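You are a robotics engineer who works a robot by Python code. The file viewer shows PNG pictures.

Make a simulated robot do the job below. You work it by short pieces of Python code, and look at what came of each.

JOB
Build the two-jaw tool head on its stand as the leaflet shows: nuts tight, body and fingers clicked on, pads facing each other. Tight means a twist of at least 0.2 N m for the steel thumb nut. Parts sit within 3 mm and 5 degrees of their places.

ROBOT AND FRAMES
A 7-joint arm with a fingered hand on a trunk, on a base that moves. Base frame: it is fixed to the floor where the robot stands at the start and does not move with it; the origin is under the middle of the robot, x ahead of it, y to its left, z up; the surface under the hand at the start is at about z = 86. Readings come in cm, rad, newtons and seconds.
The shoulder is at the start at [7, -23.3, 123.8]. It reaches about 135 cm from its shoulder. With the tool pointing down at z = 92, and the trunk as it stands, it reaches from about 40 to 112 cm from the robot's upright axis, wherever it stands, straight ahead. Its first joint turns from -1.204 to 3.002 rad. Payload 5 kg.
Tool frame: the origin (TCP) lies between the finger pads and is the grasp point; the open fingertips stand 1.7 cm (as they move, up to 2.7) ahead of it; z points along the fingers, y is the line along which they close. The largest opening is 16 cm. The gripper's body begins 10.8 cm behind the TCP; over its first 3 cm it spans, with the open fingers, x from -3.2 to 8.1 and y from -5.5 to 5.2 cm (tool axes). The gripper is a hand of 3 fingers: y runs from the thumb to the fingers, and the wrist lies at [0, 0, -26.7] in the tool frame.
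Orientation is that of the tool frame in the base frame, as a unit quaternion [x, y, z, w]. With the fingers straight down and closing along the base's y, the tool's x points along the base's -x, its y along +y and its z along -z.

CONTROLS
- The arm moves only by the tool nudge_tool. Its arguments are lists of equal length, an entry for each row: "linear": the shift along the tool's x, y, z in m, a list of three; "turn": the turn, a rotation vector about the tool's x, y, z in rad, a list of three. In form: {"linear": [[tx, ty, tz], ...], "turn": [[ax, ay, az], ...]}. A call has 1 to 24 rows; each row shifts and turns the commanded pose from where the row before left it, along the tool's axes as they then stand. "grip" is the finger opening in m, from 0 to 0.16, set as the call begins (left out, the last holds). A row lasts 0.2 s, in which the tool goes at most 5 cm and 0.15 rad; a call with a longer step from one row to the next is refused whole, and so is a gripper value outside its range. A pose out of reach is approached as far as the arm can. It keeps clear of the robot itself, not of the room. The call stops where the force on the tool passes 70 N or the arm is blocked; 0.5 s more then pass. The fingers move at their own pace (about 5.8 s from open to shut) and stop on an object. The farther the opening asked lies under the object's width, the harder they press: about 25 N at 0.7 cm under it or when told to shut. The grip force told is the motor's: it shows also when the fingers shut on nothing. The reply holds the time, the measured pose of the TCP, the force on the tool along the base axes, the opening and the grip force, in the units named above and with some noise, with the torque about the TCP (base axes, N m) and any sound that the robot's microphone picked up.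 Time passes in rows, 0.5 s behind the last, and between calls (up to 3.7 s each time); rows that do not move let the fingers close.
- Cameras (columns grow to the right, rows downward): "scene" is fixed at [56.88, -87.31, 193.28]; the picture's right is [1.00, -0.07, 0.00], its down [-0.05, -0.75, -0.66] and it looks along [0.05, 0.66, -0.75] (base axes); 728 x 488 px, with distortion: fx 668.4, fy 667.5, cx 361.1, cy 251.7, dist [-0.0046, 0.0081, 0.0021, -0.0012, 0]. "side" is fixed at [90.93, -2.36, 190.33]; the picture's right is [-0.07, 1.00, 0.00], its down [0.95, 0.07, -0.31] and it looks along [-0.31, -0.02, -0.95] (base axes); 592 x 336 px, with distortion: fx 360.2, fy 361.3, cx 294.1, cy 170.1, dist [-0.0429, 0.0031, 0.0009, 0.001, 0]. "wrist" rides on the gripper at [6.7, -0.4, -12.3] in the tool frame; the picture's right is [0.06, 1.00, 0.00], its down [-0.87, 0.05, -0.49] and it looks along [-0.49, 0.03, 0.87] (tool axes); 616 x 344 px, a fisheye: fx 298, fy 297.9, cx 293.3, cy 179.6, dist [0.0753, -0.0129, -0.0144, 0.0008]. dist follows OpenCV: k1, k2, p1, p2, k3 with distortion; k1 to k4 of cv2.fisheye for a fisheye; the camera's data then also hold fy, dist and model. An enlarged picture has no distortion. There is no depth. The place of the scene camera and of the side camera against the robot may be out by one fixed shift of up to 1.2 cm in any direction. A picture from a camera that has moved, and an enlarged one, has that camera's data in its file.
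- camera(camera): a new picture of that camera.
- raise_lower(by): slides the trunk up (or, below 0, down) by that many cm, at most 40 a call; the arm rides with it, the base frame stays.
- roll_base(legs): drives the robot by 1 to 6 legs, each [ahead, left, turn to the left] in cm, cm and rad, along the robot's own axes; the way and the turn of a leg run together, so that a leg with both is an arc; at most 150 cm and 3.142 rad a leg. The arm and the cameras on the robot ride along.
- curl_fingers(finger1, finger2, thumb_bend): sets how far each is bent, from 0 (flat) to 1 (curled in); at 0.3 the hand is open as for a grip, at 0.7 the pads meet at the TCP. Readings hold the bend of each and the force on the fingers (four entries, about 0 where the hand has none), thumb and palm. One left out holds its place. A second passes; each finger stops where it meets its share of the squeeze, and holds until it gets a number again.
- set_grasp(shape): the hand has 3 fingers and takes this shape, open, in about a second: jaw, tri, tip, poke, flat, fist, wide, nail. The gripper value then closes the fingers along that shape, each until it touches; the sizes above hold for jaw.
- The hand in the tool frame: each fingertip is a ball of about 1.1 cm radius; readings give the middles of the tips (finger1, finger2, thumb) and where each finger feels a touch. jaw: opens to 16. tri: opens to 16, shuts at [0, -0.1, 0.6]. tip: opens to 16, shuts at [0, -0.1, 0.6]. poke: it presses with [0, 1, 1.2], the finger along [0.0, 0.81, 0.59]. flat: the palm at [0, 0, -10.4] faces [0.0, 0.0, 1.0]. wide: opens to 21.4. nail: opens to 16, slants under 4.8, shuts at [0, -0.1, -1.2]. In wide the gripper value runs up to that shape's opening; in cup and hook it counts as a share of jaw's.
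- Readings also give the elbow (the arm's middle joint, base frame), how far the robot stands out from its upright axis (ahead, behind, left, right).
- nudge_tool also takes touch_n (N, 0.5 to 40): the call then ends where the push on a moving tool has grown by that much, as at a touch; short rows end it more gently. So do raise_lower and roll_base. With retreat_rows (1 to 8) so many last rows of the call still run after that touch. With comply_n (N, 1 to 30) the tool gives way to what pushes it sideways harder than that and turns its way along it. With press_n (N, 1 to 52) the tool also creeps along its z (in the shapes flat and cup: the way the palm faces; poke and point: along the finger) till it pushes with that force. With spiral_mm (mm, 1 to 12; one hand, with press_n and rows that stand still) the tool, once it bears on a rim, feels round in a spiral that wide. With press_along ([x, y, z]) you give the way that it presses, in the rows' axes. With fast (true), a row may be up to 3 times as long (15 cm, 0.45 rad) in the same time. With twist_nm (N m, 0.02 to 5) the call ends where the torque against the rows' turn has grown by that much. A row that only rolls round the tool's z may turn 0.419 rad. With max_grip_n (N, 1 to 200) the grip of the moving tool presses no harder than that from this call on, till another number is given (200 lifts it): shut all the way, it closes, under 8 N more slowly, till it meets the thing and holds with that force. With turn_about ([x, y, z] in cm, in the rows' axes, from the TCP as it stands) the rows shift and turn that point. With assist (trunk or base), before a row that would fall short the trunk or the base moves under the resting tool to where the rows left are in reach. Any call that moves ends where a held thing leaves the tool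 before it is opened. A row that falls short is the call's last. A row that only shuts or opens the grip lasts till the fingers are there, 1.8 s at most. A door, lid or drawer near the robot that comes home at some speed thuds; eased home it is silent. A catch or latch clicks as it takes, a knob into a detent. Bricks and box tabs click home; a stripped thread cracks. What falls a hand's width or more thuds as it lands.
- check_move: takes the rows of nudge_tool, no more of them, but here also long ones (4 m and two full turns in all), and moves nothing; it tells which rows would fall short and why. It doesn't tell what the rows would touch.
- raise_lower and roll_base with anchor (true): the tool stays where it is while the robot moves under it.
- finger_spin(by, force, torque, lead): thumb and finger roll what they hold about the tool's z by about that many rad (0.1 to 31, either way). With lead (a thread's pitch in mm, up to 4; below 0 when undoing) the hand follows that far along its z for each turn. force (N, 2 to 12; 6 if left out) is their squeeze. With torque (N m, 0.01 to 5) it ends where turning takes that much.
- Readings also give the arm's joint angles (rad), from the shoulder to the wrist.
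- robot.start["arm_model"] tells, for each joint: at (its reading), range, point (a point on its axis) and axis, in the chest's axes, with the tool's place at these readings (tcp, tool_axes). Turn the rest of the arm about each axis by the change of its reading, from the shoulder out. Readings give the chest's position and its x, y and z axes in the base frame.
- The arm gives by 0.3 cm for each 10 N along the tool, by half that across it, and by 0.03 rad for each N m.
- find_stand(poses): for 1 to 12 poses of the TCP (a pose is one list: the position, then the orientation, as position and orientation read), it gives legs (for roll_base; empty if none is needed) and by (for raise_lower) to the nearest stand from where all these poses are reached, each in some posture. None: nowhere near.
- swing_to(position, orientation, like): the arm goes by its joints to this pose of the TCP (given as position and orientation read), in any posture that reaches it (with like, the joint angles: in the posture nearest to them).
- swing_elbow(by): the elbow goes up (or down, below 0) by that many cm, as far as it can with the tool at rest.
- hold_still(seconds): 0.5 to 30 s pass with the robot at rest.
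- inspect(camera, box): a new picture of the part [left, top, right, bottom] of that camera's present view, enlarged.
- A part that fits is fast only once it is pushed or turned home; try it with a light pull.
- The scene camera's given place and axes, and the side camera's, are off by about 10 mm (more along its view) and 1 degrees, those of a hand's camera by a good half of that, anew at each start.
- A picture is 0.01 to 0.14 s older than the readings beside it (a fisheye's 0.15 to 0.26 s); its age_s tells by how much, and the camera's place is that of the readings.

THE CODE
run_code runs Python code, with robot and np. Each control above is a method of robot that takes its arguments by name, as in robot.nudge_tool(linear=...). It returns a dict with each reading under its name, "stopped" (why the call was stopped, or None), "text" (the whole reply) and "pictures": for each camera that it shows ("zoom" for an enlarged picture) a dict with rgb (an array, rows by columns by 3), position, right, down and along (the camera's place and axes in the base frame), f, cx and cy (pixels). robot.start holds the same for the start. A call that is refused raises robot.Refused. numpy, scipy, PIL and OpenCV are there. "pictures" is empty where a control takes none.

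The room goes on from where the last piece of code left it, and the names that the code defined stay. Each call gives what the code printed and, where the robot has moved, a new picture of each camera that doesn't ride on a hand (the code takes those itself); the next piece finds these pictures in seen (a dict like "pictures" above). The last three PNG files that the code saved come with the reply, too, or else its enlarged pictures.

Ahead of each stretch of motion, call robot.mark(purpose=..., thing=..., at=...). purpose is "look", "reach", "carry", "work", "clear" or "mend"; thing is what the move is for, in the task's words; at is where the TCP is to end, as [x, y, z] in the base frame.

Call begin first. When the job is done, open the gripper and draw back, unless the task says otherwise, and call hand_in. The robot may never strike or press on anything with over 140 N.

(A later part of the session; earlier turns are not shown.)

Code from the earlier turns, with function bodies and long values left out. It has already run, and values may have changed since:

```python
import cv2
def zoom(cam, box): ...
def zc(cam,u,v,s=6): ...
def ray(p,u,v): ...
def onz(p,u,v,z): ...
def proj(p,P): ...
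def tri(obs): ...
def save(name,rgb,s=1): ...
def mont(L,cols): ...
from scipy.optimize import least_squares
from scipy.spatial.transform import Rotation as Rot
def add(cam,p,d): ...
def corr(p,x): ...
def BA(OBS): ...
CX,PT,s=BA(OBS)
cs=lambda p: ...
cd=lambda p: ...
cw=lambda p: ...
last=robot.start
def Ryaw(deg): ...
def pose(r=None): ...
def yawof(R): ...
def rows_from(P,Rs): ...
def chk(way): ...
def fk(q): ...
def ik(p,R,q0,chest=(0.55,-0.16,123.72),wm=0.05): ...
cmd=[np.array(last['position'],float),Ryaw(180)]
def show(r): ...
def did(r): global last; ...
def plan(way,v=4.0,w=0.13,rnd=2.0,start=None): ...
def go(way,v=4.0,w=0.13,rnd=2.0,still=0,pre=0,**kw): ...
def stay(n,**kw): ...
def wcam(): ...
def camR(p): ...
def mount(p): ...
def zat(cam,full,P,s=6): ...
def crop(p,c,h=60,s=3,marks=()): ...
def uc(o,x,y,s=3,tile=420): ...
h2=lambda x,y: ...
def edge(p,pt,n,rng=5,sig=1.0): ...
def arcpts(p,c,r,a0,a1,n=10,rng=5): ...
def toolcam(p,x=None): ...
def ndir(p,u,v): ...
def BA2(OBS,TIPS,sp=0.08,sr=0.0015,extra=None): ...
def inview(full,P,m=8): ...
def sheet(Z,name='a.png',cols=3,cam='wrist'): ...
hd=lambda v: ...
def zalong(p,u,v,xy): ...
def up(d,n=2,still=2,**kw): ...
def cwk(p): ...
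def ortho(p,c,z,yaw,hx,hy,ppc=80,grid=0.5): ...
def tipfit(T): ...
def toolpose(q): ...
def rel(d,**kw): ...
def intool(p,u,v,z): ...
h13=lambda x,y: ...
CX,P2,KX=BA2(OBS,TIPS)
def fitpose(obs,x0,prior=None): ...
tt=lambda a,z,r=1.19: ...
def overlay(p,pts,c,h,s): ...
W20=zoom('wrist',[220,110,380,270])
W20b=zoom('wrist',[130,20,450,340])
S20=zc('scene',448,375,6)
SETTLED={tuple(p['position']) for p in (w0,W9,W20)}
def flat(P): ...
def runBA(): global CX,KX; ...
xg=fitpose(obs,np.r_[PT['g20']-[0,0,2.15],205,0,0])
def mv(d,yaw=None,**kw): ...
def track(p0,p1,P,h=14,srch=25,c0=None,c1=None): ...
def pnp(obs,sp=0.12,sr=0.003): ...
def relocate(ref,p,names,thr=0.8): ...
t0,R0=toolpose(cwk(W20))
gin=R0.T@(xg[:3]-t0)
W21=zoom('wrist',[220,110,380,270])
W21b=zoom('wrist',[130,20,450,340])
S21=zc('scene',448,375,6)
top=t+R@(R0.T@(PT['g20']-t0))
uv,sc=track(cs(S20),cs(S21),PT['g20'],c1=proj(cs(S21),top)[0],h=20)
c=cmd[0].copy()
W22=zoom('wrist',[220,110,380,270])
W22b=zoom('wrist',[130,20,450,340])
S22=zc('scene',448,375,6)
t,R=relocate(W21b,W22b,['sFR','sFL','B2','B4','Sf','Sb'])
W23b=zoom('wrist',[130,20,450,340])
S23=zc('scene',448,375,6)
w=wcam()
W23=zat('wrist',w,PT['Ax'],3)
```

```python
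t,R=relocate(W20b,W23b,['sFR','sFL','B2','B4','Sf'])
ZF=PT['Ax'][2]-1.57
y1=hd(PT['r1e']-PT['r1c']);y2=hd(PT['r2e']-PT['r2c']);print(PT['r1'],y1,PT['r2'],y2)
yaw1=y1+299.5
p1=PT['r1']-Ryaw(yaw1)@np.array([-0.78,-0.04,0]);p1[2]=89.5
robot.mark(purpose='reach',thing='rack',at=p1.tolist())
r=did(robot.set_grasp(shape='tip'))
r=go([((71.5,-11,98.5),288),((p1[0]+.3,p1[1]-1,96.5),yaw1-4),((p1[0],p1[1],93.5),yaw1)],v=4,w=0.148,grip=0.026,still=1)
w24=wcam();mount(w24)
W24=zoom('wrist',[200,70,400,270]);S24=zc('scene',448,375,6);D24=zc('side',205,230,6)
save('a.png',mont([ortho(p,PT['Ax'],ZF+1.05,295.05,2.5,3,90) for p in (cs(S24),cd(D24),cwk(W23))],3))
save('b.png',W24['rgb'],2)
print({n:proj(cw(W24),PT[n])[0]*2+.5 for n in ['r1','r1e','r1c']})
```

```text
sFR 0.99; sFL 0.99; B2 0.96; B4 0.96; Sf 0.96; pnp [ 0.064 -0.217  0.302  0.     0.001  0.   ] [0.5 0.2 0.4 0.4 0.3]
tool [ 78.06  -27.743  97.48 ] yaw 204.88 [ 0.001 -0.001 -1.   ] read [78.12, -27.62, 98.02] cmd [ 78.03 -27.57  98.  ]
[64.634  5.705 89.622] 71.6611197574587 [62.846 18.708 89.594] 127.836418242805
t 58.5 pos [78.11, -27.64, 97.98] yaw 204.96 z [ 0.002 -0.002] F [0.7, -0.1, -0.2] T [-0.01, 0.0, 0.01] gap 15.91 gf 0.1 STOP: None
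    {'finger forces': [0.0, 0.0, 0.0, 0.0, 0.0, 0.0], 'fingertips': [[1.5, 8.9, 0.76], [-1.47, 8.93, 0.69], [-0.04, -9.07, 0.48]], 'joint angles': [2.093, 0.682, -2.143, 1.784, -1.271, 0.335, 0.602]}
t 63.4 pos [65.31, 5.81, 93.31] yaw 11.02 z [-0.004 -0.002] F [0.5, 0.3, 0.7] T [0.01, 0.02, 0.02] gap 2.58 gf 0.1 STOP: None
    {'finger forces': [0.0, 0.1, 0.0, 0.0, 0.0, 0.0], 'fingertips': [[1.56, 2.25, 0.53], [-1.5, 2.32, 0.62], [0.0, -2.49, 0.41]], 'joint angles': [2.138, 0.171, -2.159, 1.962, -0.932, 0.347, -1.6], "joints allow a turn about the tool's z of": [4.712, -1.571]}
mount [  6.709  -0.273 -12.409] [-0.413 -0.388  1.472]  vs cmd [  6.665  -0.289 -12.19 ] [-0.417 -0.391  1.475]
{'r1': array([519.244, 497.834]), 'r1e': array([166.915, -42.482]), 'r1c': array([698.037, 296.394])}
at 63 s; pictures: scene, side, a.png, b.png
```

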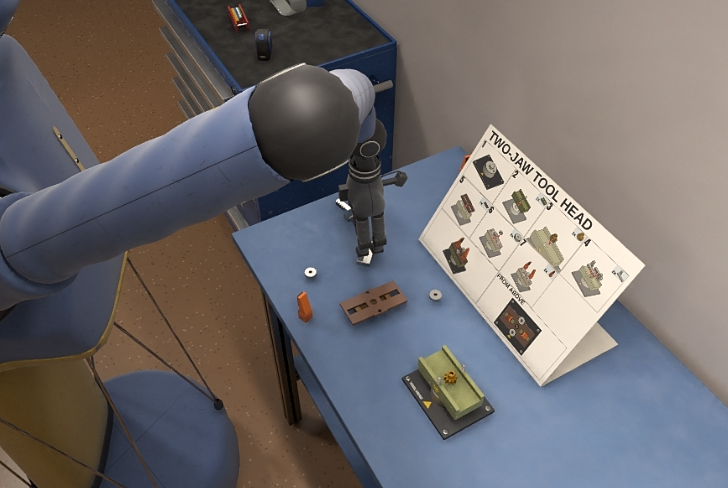

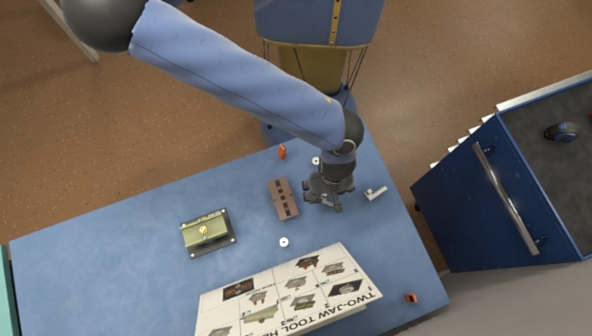

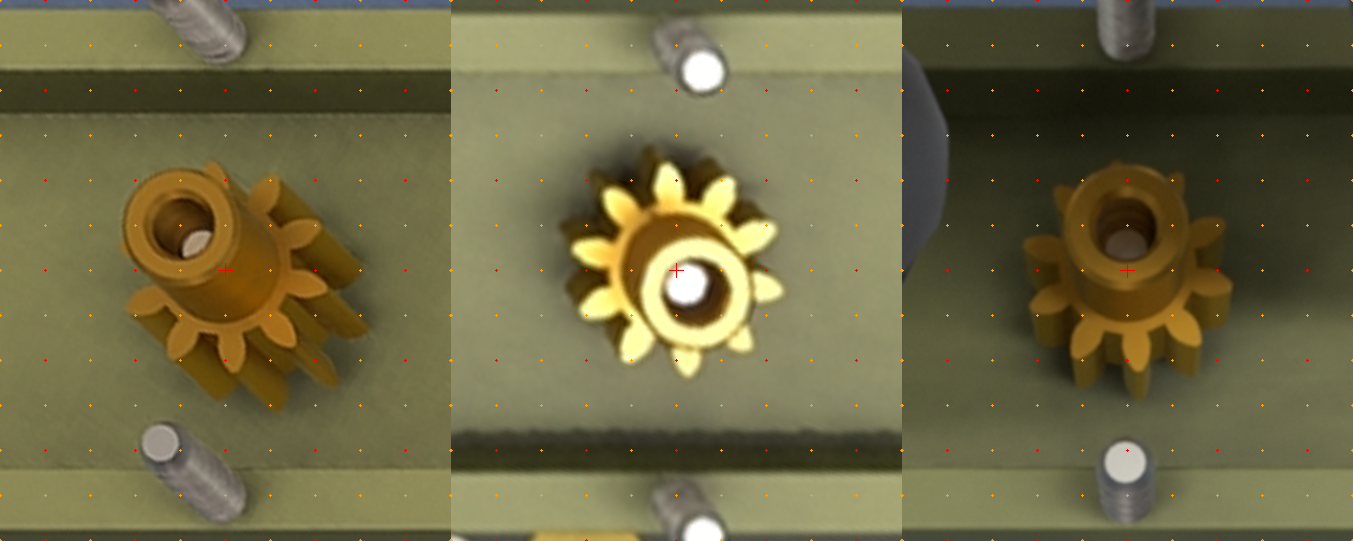

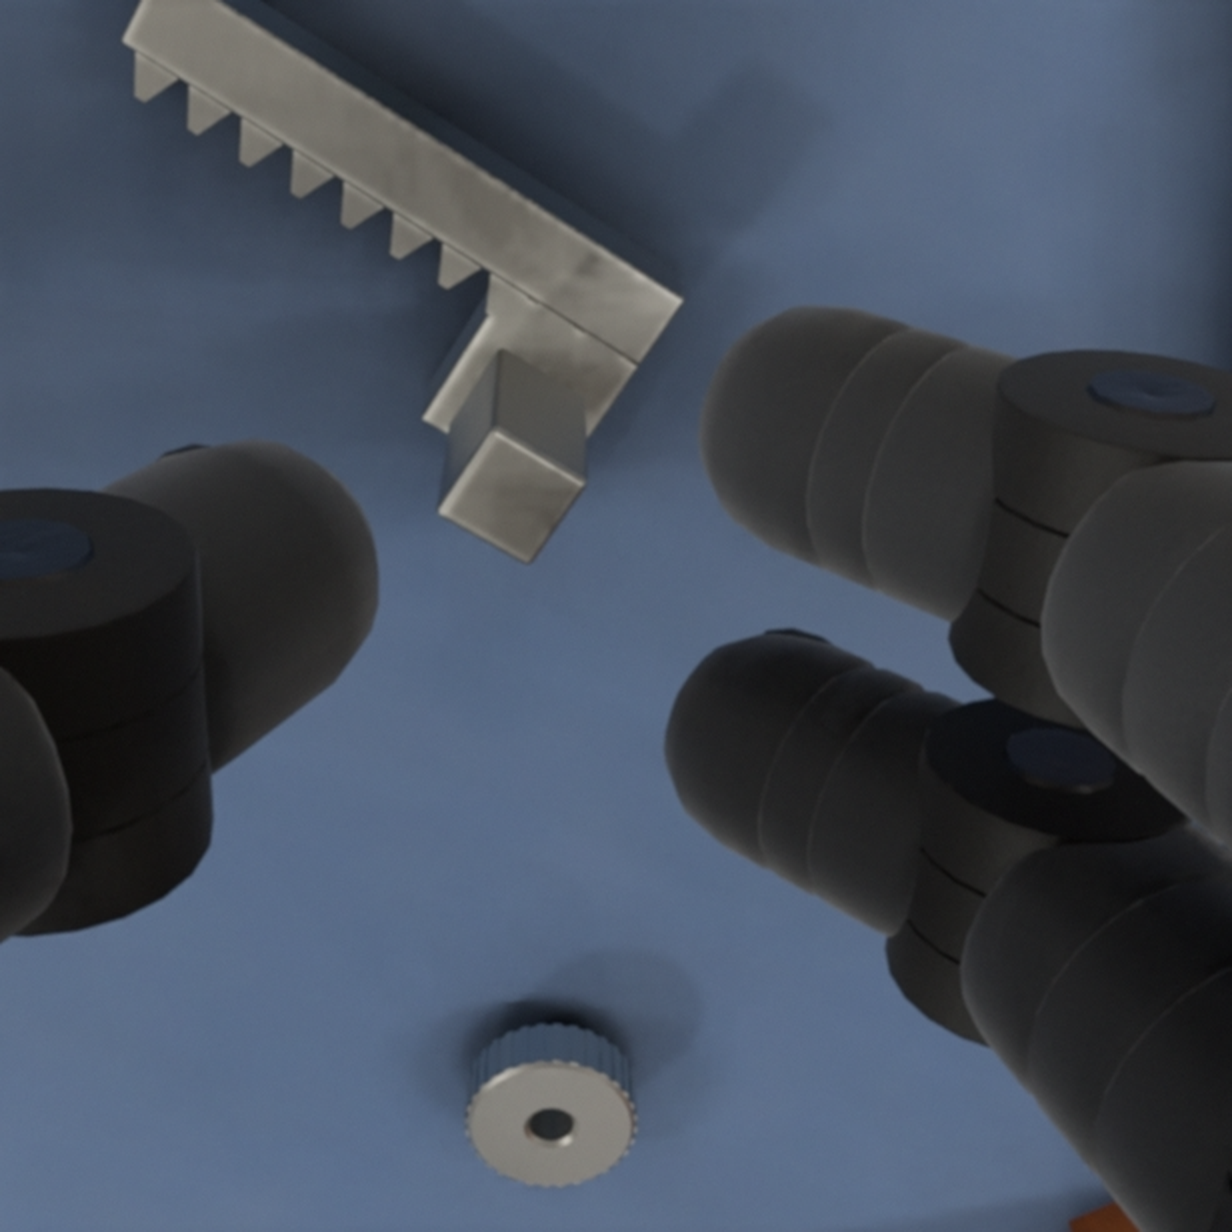

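```python
W24b=zoom('wrist',[130,20,450,340])
add('wrist',W24,dict(r1=h2(512.5,498),r1c=h2(683,300),nutA=h2(550,1126.5)))
SETTLED.add(tuple(W24['position']))
runBA()
t,R=toolpose(cwk(W24));print('tool',t,yawof(R),last['position'],cmd[0]);pin_=R.T@(PT['r1']-t);print('post in tool',pin_,PT['r1'],PT['r1c'])
y1=hd(PT['r1e']-PT['r1c'])
c=PT['r1']+2.5*np.array([np.cos(np.radians(y1)),np.sin(np.radians(y1)),0])
save('a.png',ortho(cwk(W24b),c,PT['r1c'][2],y1,4,2.5,150))
save('b.png',ortho(cwk(W24),PT['r1'],PT['r1'][2],y1,1.5,1.5,150))
```

```text
rms 0.7574374688321929 [('scene', 'r1', np.float64(2.6)), ('scene', 'r1c', np.float64(2.3)), ('side', 'r1', np.float64(2.2)), ('scene', 'r2', np.float64(2.1)), ('side', 'B4', np.float64(1.6))]
{'scene': array([ 0.653, -1.603, -1.42 ,  0.   ,  0.003,  0.005]), 'side': array([ 0.865, -0.535, -1.51 , -0.002, -0.001, -0.003]), 'wrist': array([ 0.3  ,  0.225, -0.265, -0.008,  0.001,  0.007])}
tool [65.37   5.635 93.469] 10.958749768271852 [65.31, 5.81, 93.31] [65.407  5.817 93.5  ]
post in tool [-0.701 -0.231  3.88 ] [64.62   5.715 89.592] [66.362  4.163 86.993]
at 63 s; pictures: a.png, b.png
```

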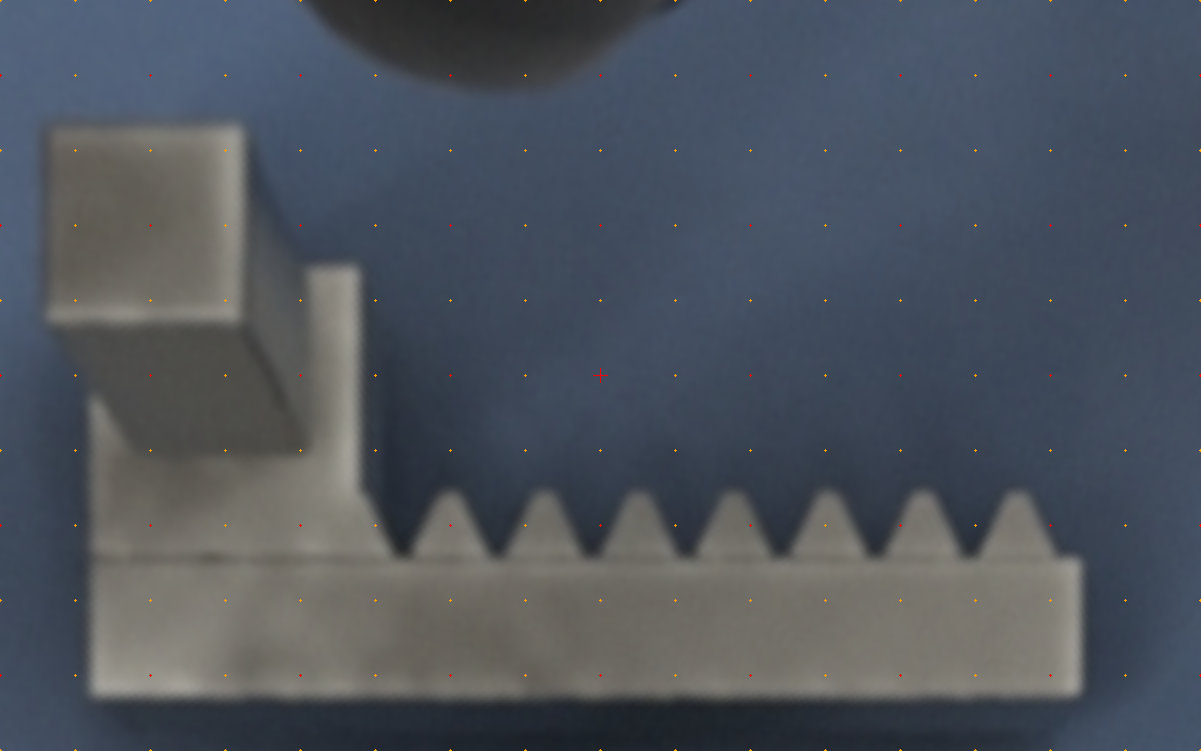

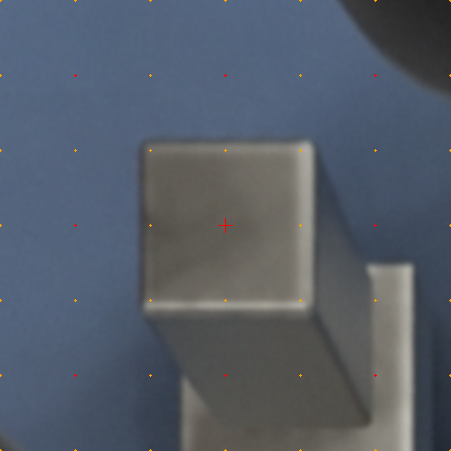

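```python
robot.mark(purpose='reach',thing='rack',at=[65.45,6.0,89.4])
r=rel([0.08,-0.19,4.1],v=1.5,still=2)
W25=zoom('wrist',[200,70,400,270])
r=stay(1,grip=0.0,max_grip_n=10)
r=stay(2)
W26=zoom('wrist',[200,70,400,270])
save('b.png',mont([W25['rgb'],W26['rgb']],2),1.3)
```

```text
t 64.8 pos [65.47, 6.02, 89.3] yaw 11.25 z [-0.002 -0.   ] F [-0.9, -0.1, 0.8] T [0.04, -0.02, -0.02] gap 2.58 gf 0.1 STOP: None
    {'mean force': [0.43, 0.03, -0.17], 'finger forces': [0.0, 0.0, 0.1, 0.1, 0.0, 0.0], 'fingertips': [[1.56, 2.25, 0.53], [-1.5, 2.32, 0.62], [0.0, -2.49, 0.41]], 'joint angles': [2.087, 0.154, -2.19, 1.953, -0.906, 0.29, -1.602], "joints allow a turn about the tool's z of": [4.712, -1.571]}
t 66.7 pos [65.47, 6.02, 89.31] yaw 11.25 z [-0.002 -0.002] F [-0.6, -0.5, -1.6] T [0.01, -0.02, 0.0] gap 0.1 gf 9.6 STOP: None
    {'mean force': [-0.1, 0.03, 0.13], 'finger forces': [0.0, 8.0, 0.0, 0.0, 7.9, 0.0], 'fingertips': [[1.45, 0.41, 0.37], [-1.44, 1.32, 0.73], [-0.02, -1.24, 0.39]], 'touch': [None, [-1.13, 0.68, 0.76], [-0.47, -0.3, 0.5]], 'joint angles': [2.087, 0.154, -2.19, 1.953, -0.906, 0.29, -1.602], "joints allow a turn about the tool's z of": [4.712, -1.571]}
t 67.2 pos [65.47, 6.02, 89.31] yaw 11.25 z [-0.002 -0.002] F [0.3, -1.1, 0.8] T [-0.04, 0.01, 0.0] gap 0.1 gf 10.0 STOP: None
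    {'mean force': [-0.43, -0.22, 0.25], 'finger forces': [0.0, 8.3, 0.0, 0.0, 8.1, 0.0], 'fingertips': [[1.45, 0.41, 0.37], [-1.44, 1.32, 0.73], [-0.02, -1.24, 0.39]], 'touch': [None, [-1.09, 0.68, 0.75], [-0.44, -0.49, 0.45]], 'joint angles': [2.087, 0.154, -2.19, 1.953, -0.908, 0.29, -1.604], "joints allow a turn about the tool's z of": [4.712, -1.571]}
at 67 s; pictures: scene, side, b.png
```

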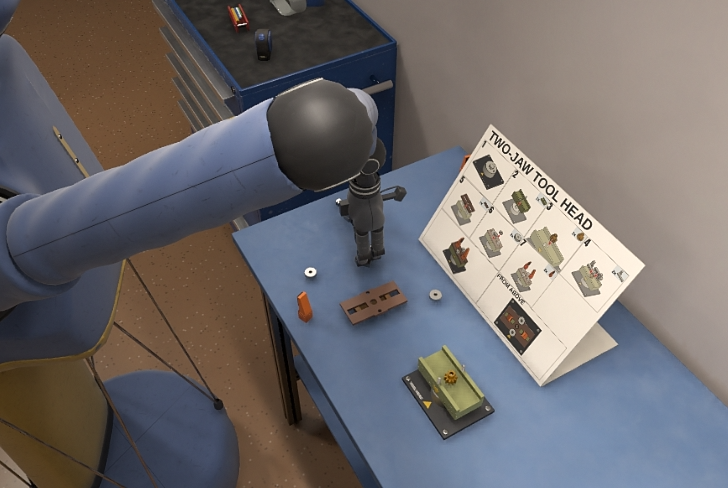

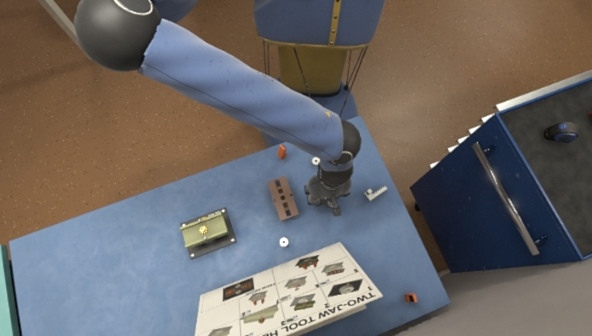

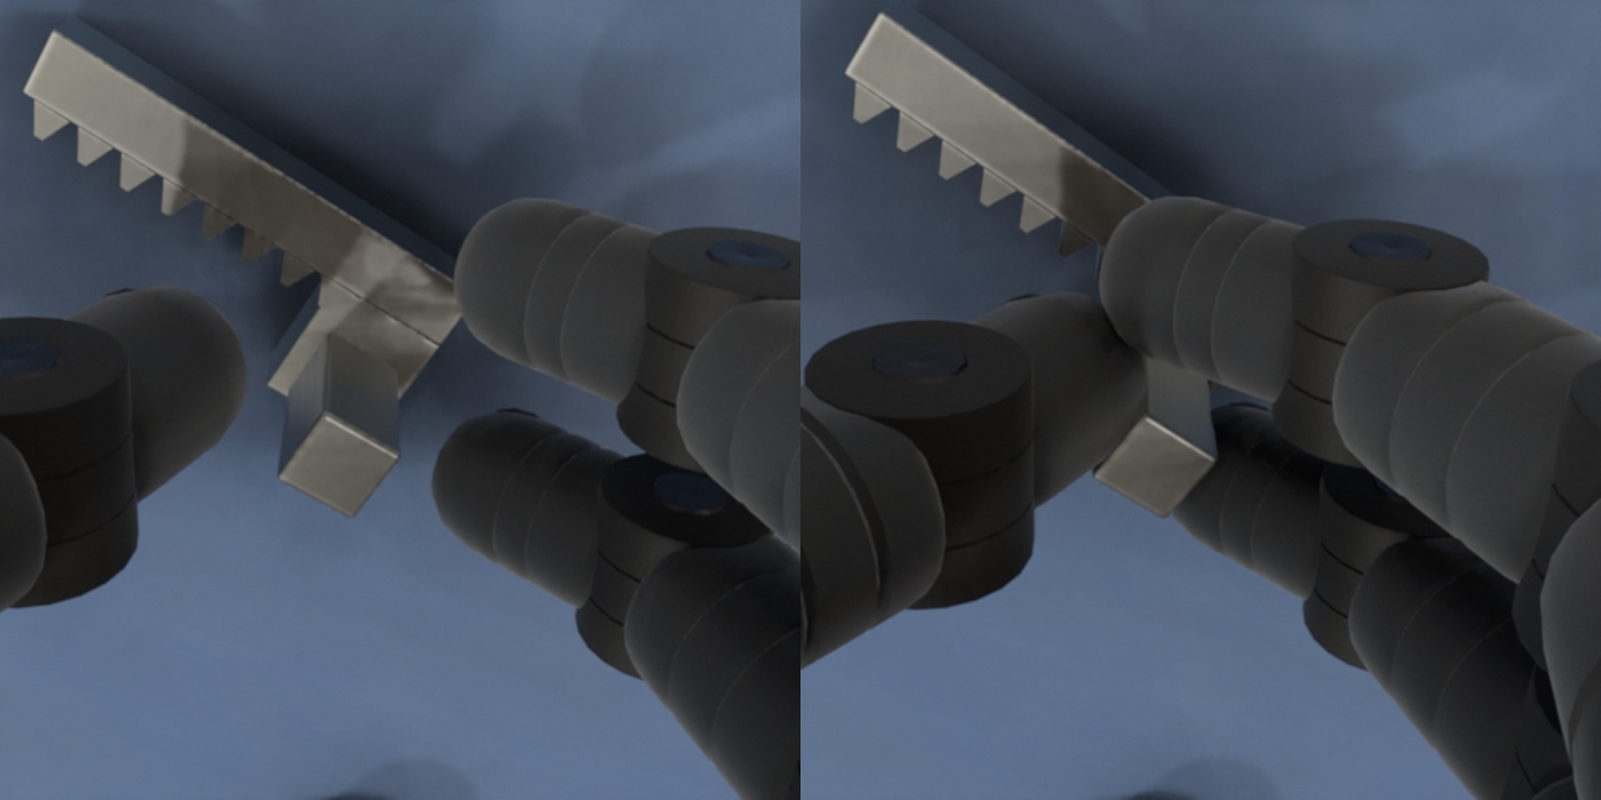

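```python
robot.mark(purpose='carry',thing='rack',at=[76.0,-25.0,95.0])
r=rel([0,0,-2.5],v=0.9,still=2)
W27=zoom('wrist',[200,70,400,270]);S27=zc('scene',366,245,6);D27=zc('side',330,197,6)
save('b.png',W27['rgb'],2);save('a.png',mont([S27['rgb'],D27['rgb']],2),1.2)
```

```text
t 68.7 pos [65.46, 6.13, 91.76] yaw 11.25 z [-0.002 -0.   ] F [0.2, 0.5, -1.3] T [0.0, 0.0, -0.01] gap 0.1 gf 10.1 STOP: None
    {'mean force': [-0.22, 0.19, -1.54], 'finger forces': [0.1, 8.0, 0.1, 0.1, 8.0, 0.0], 'fingertips': [[1.45, 0.41, 0.37], [-1.55, 1.38, 0.8], [-0.02, -1.24, 0.39]], 'touch': [None, [-1.1, 0.73, 0.65], [-0.42, -0.43, 0.5]], 'joint angles': [2.117, 0.164, -2.169, 1.957, -0.923, 0.323, -1.604], "joints allow a turn about the tool's z of": [4.712, -1.571]}
at 69 s; pictures: scene, side, b.png, a.png
```

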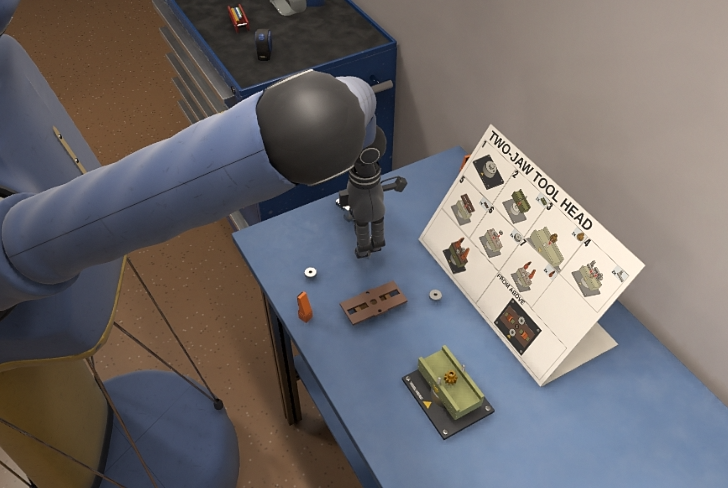

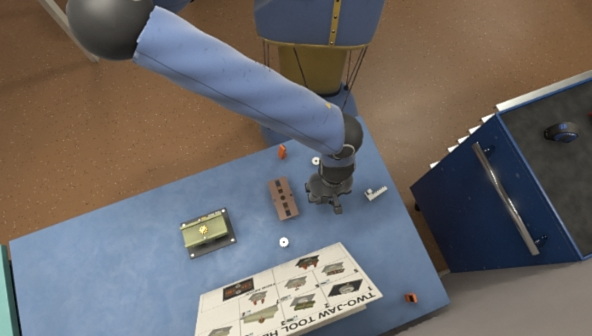

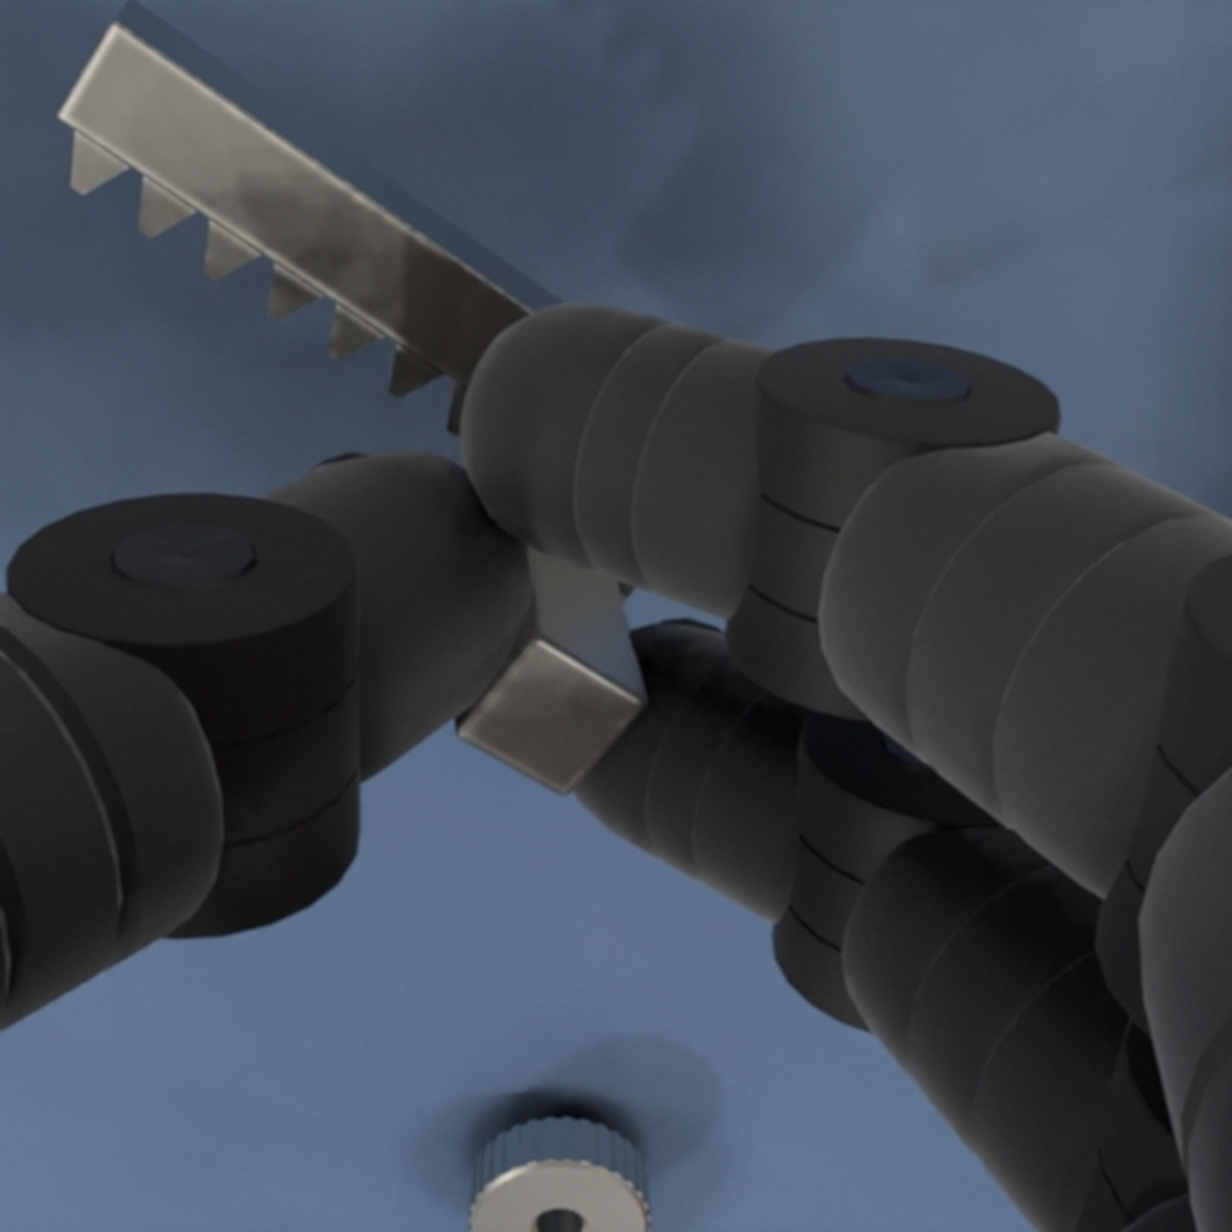

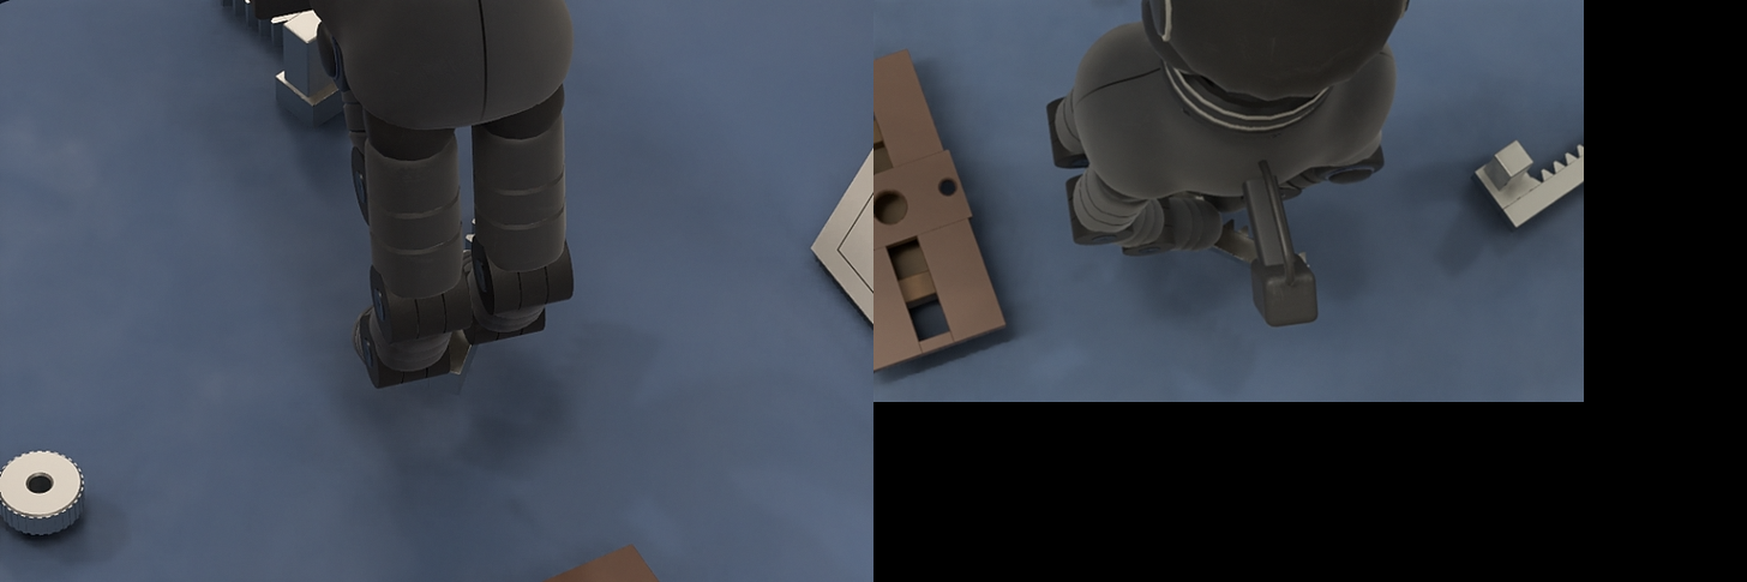

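```python
def RE(a): return Rot.from_euler('ZYX',a,degrees=True).as_matrix()
def fitpose(obs,x0,prior=None,quiet=False):
    def f(x):
        R=RE(x[3:]);r=[]
        for p,m,uv in obs:
            X=x[:3]+R@np.array(m,float);o,d=ray(p,*uv);s=np.hypot(np.linalg.norm(X-o)/p['f']*0.7,0.01)
            r+=list(np.cross(d,X-o)/s)
        if prior is not None: r+=list((x-x0)/np.array(prior))
        return np.array(r)
    s=least_squares(f,np.array(x0,float),loss='soft_l1',f_scale=2)
    if not quiet: print('res',np.linalg.norm(s.fun[:3*len(obs)].reshape(-1,3),axis=1).round(1))
    return s.x
RK=dict(eb=(5.69,-2.185,1.0),er=(5.69,-1.265,1.0),cb=(-0.9,-2.185,1.0),pA=(.575,-.575,3.55),pB=(-.575,-.575,3.55),pC=(-.575,.575,3.55),pD=(.575,.575,3.55))
for k in range(7): RK['t%d'%k]=(1.495+0.6283*k,-0.815,0.97)
def vcam(p):
    # wrist camera in an upright frame that rides with the tool (x = tool x, z up)
    q=toolcam(p);F=np.diag([1,-1,-1.]);q=dict(q)
    for k in ('position','right','down','along'): q[k]=F@q[k]
    return q
o25=dict(eb=(53,30),er=(23,91),t6=(38,138),t5=(82,163),t4=(125,189),t3=(166,214),t2=(207,238),t1=(246,261),t0=(285,285),pA=(328,411),pB=(401,455),pC=(352,519),pD=(277,477))
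print(fitpose([(vcam(W25),RK[k],h13(*v)) for k,v in o25.items()],[-.78,0,-3.3,60,0,0]))
o27=dict(eb=(115,22),er=(57,116),t6=(77,191),t5=(144,235),t4=(210,276),t3=(274,317),t2=(335,357),t1=(394,396),pA=(540,636),pB=(647,702),pC=(565,796),pD=(456,734))
x27=fitpose([(vcam(W27),RK[k],h2(*v)) for k,v in o27.items()],[-.78,0,-3.3,60,0,0]);print(x27)
```

```text
res [1.3 0.5 1.1 0.8 0.4 0.4 0.9 0.5 1.1 2.6 0.8 1.1 1.1]
[-0.821  0.028 -3.073 60.347  0.667  1.2  ]
res [0.6 0.8 0.8 0.7 0.3 0.7 0.9 1.3 1.2 0.4 0.7 0.8]
[-0.78   0.117 -3.199 56.267 -4.878  2.621]
at 69 s; pictures: none, as the robot has not moved
```

```python
F=np.diag([1,-1,-1.])
SY=hd(PT['B1']+PT['B2']-PT['B3']-PT['B4']);print(SY)
def stand():
    return np.r_[PT['Ax'][:2],PT['B1'][2]-1.09],RE([SY,0,0])
def s2w(v): o,R=stand();return o+R@np.array(v,float)
def w2s(v): o,R=stand();return R.T@(np.array(v,float)-o)
def toolfor(pos,Rw,xin):
    RV=Rw@RE(xin[3:]).T;return pos-RV@xin[:3],RV@F
xin=x27.copy();xin[4]-=0.4;xin[5]-=0.7
pt,Rt=toolfor(s2w([-3.59,0,3.1]),RE([SY,0,0]),xin);print(pt,yawof(Rt),Rt[:,2])
robot.mark(purpose='carry',thing='rack',at=(pt-[0,0,3.1]).tolist())
r=go([((66,4.5,98),355),(pt+[-1.5,4,2.5],Rot.from_euler('z',12,degrees=True).as_matrix()@Rt),(pt,Rt)],v=3.5,w=0.135,still=2)
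W28=zoom('wrist',[200,70,400,270]);W28b=zoom('wrist',[130,20,450,340]);S28=zc('scene',440,372,6);D28=zc('side',205,230,6)
save('a.png',mont([S28['rgb'],D28['rgb']],1),2);save('b.png',W28['rgb'],2);save('c.png',W28b['rgb'],2)
```

```text
295.112284305554
[ 76.121 -25.148  97.874] 238.69309382640958 [-0.069  0.069 -0.995]
t 73.3 pos [76.13, -25.19, 97.77] yaw 238.81 z [-0.067  0.07 ] F [0.2, 0.6, -1.2] T [0.03, 0.05, 0.04] gap 0.0 gf 9.7 STOP: None
    {'mean force': [0.01, -0.26, -1.33], 'finger forces': [0.1, 8.3, 0.0, 0.1, 8.4, 0.1], 'fingertips': [[1.45, 0.41, 0.37], [-1.56, 1.26, 0.71], [0.02, -1.32, 0.48]], 'touch': [None, [-1.07, 0.46, 0.73], [-0.52, -0.46, 0.52]], 'joint angles': [2.11, 0.674, -2.173, 1.796, -1.21, 0.436, 0.037], "joints allow a turn about the tool's z of": [2.967, -3.142]}
at 73 s; pictures: scene, side, a.png, b.png, c.png
```

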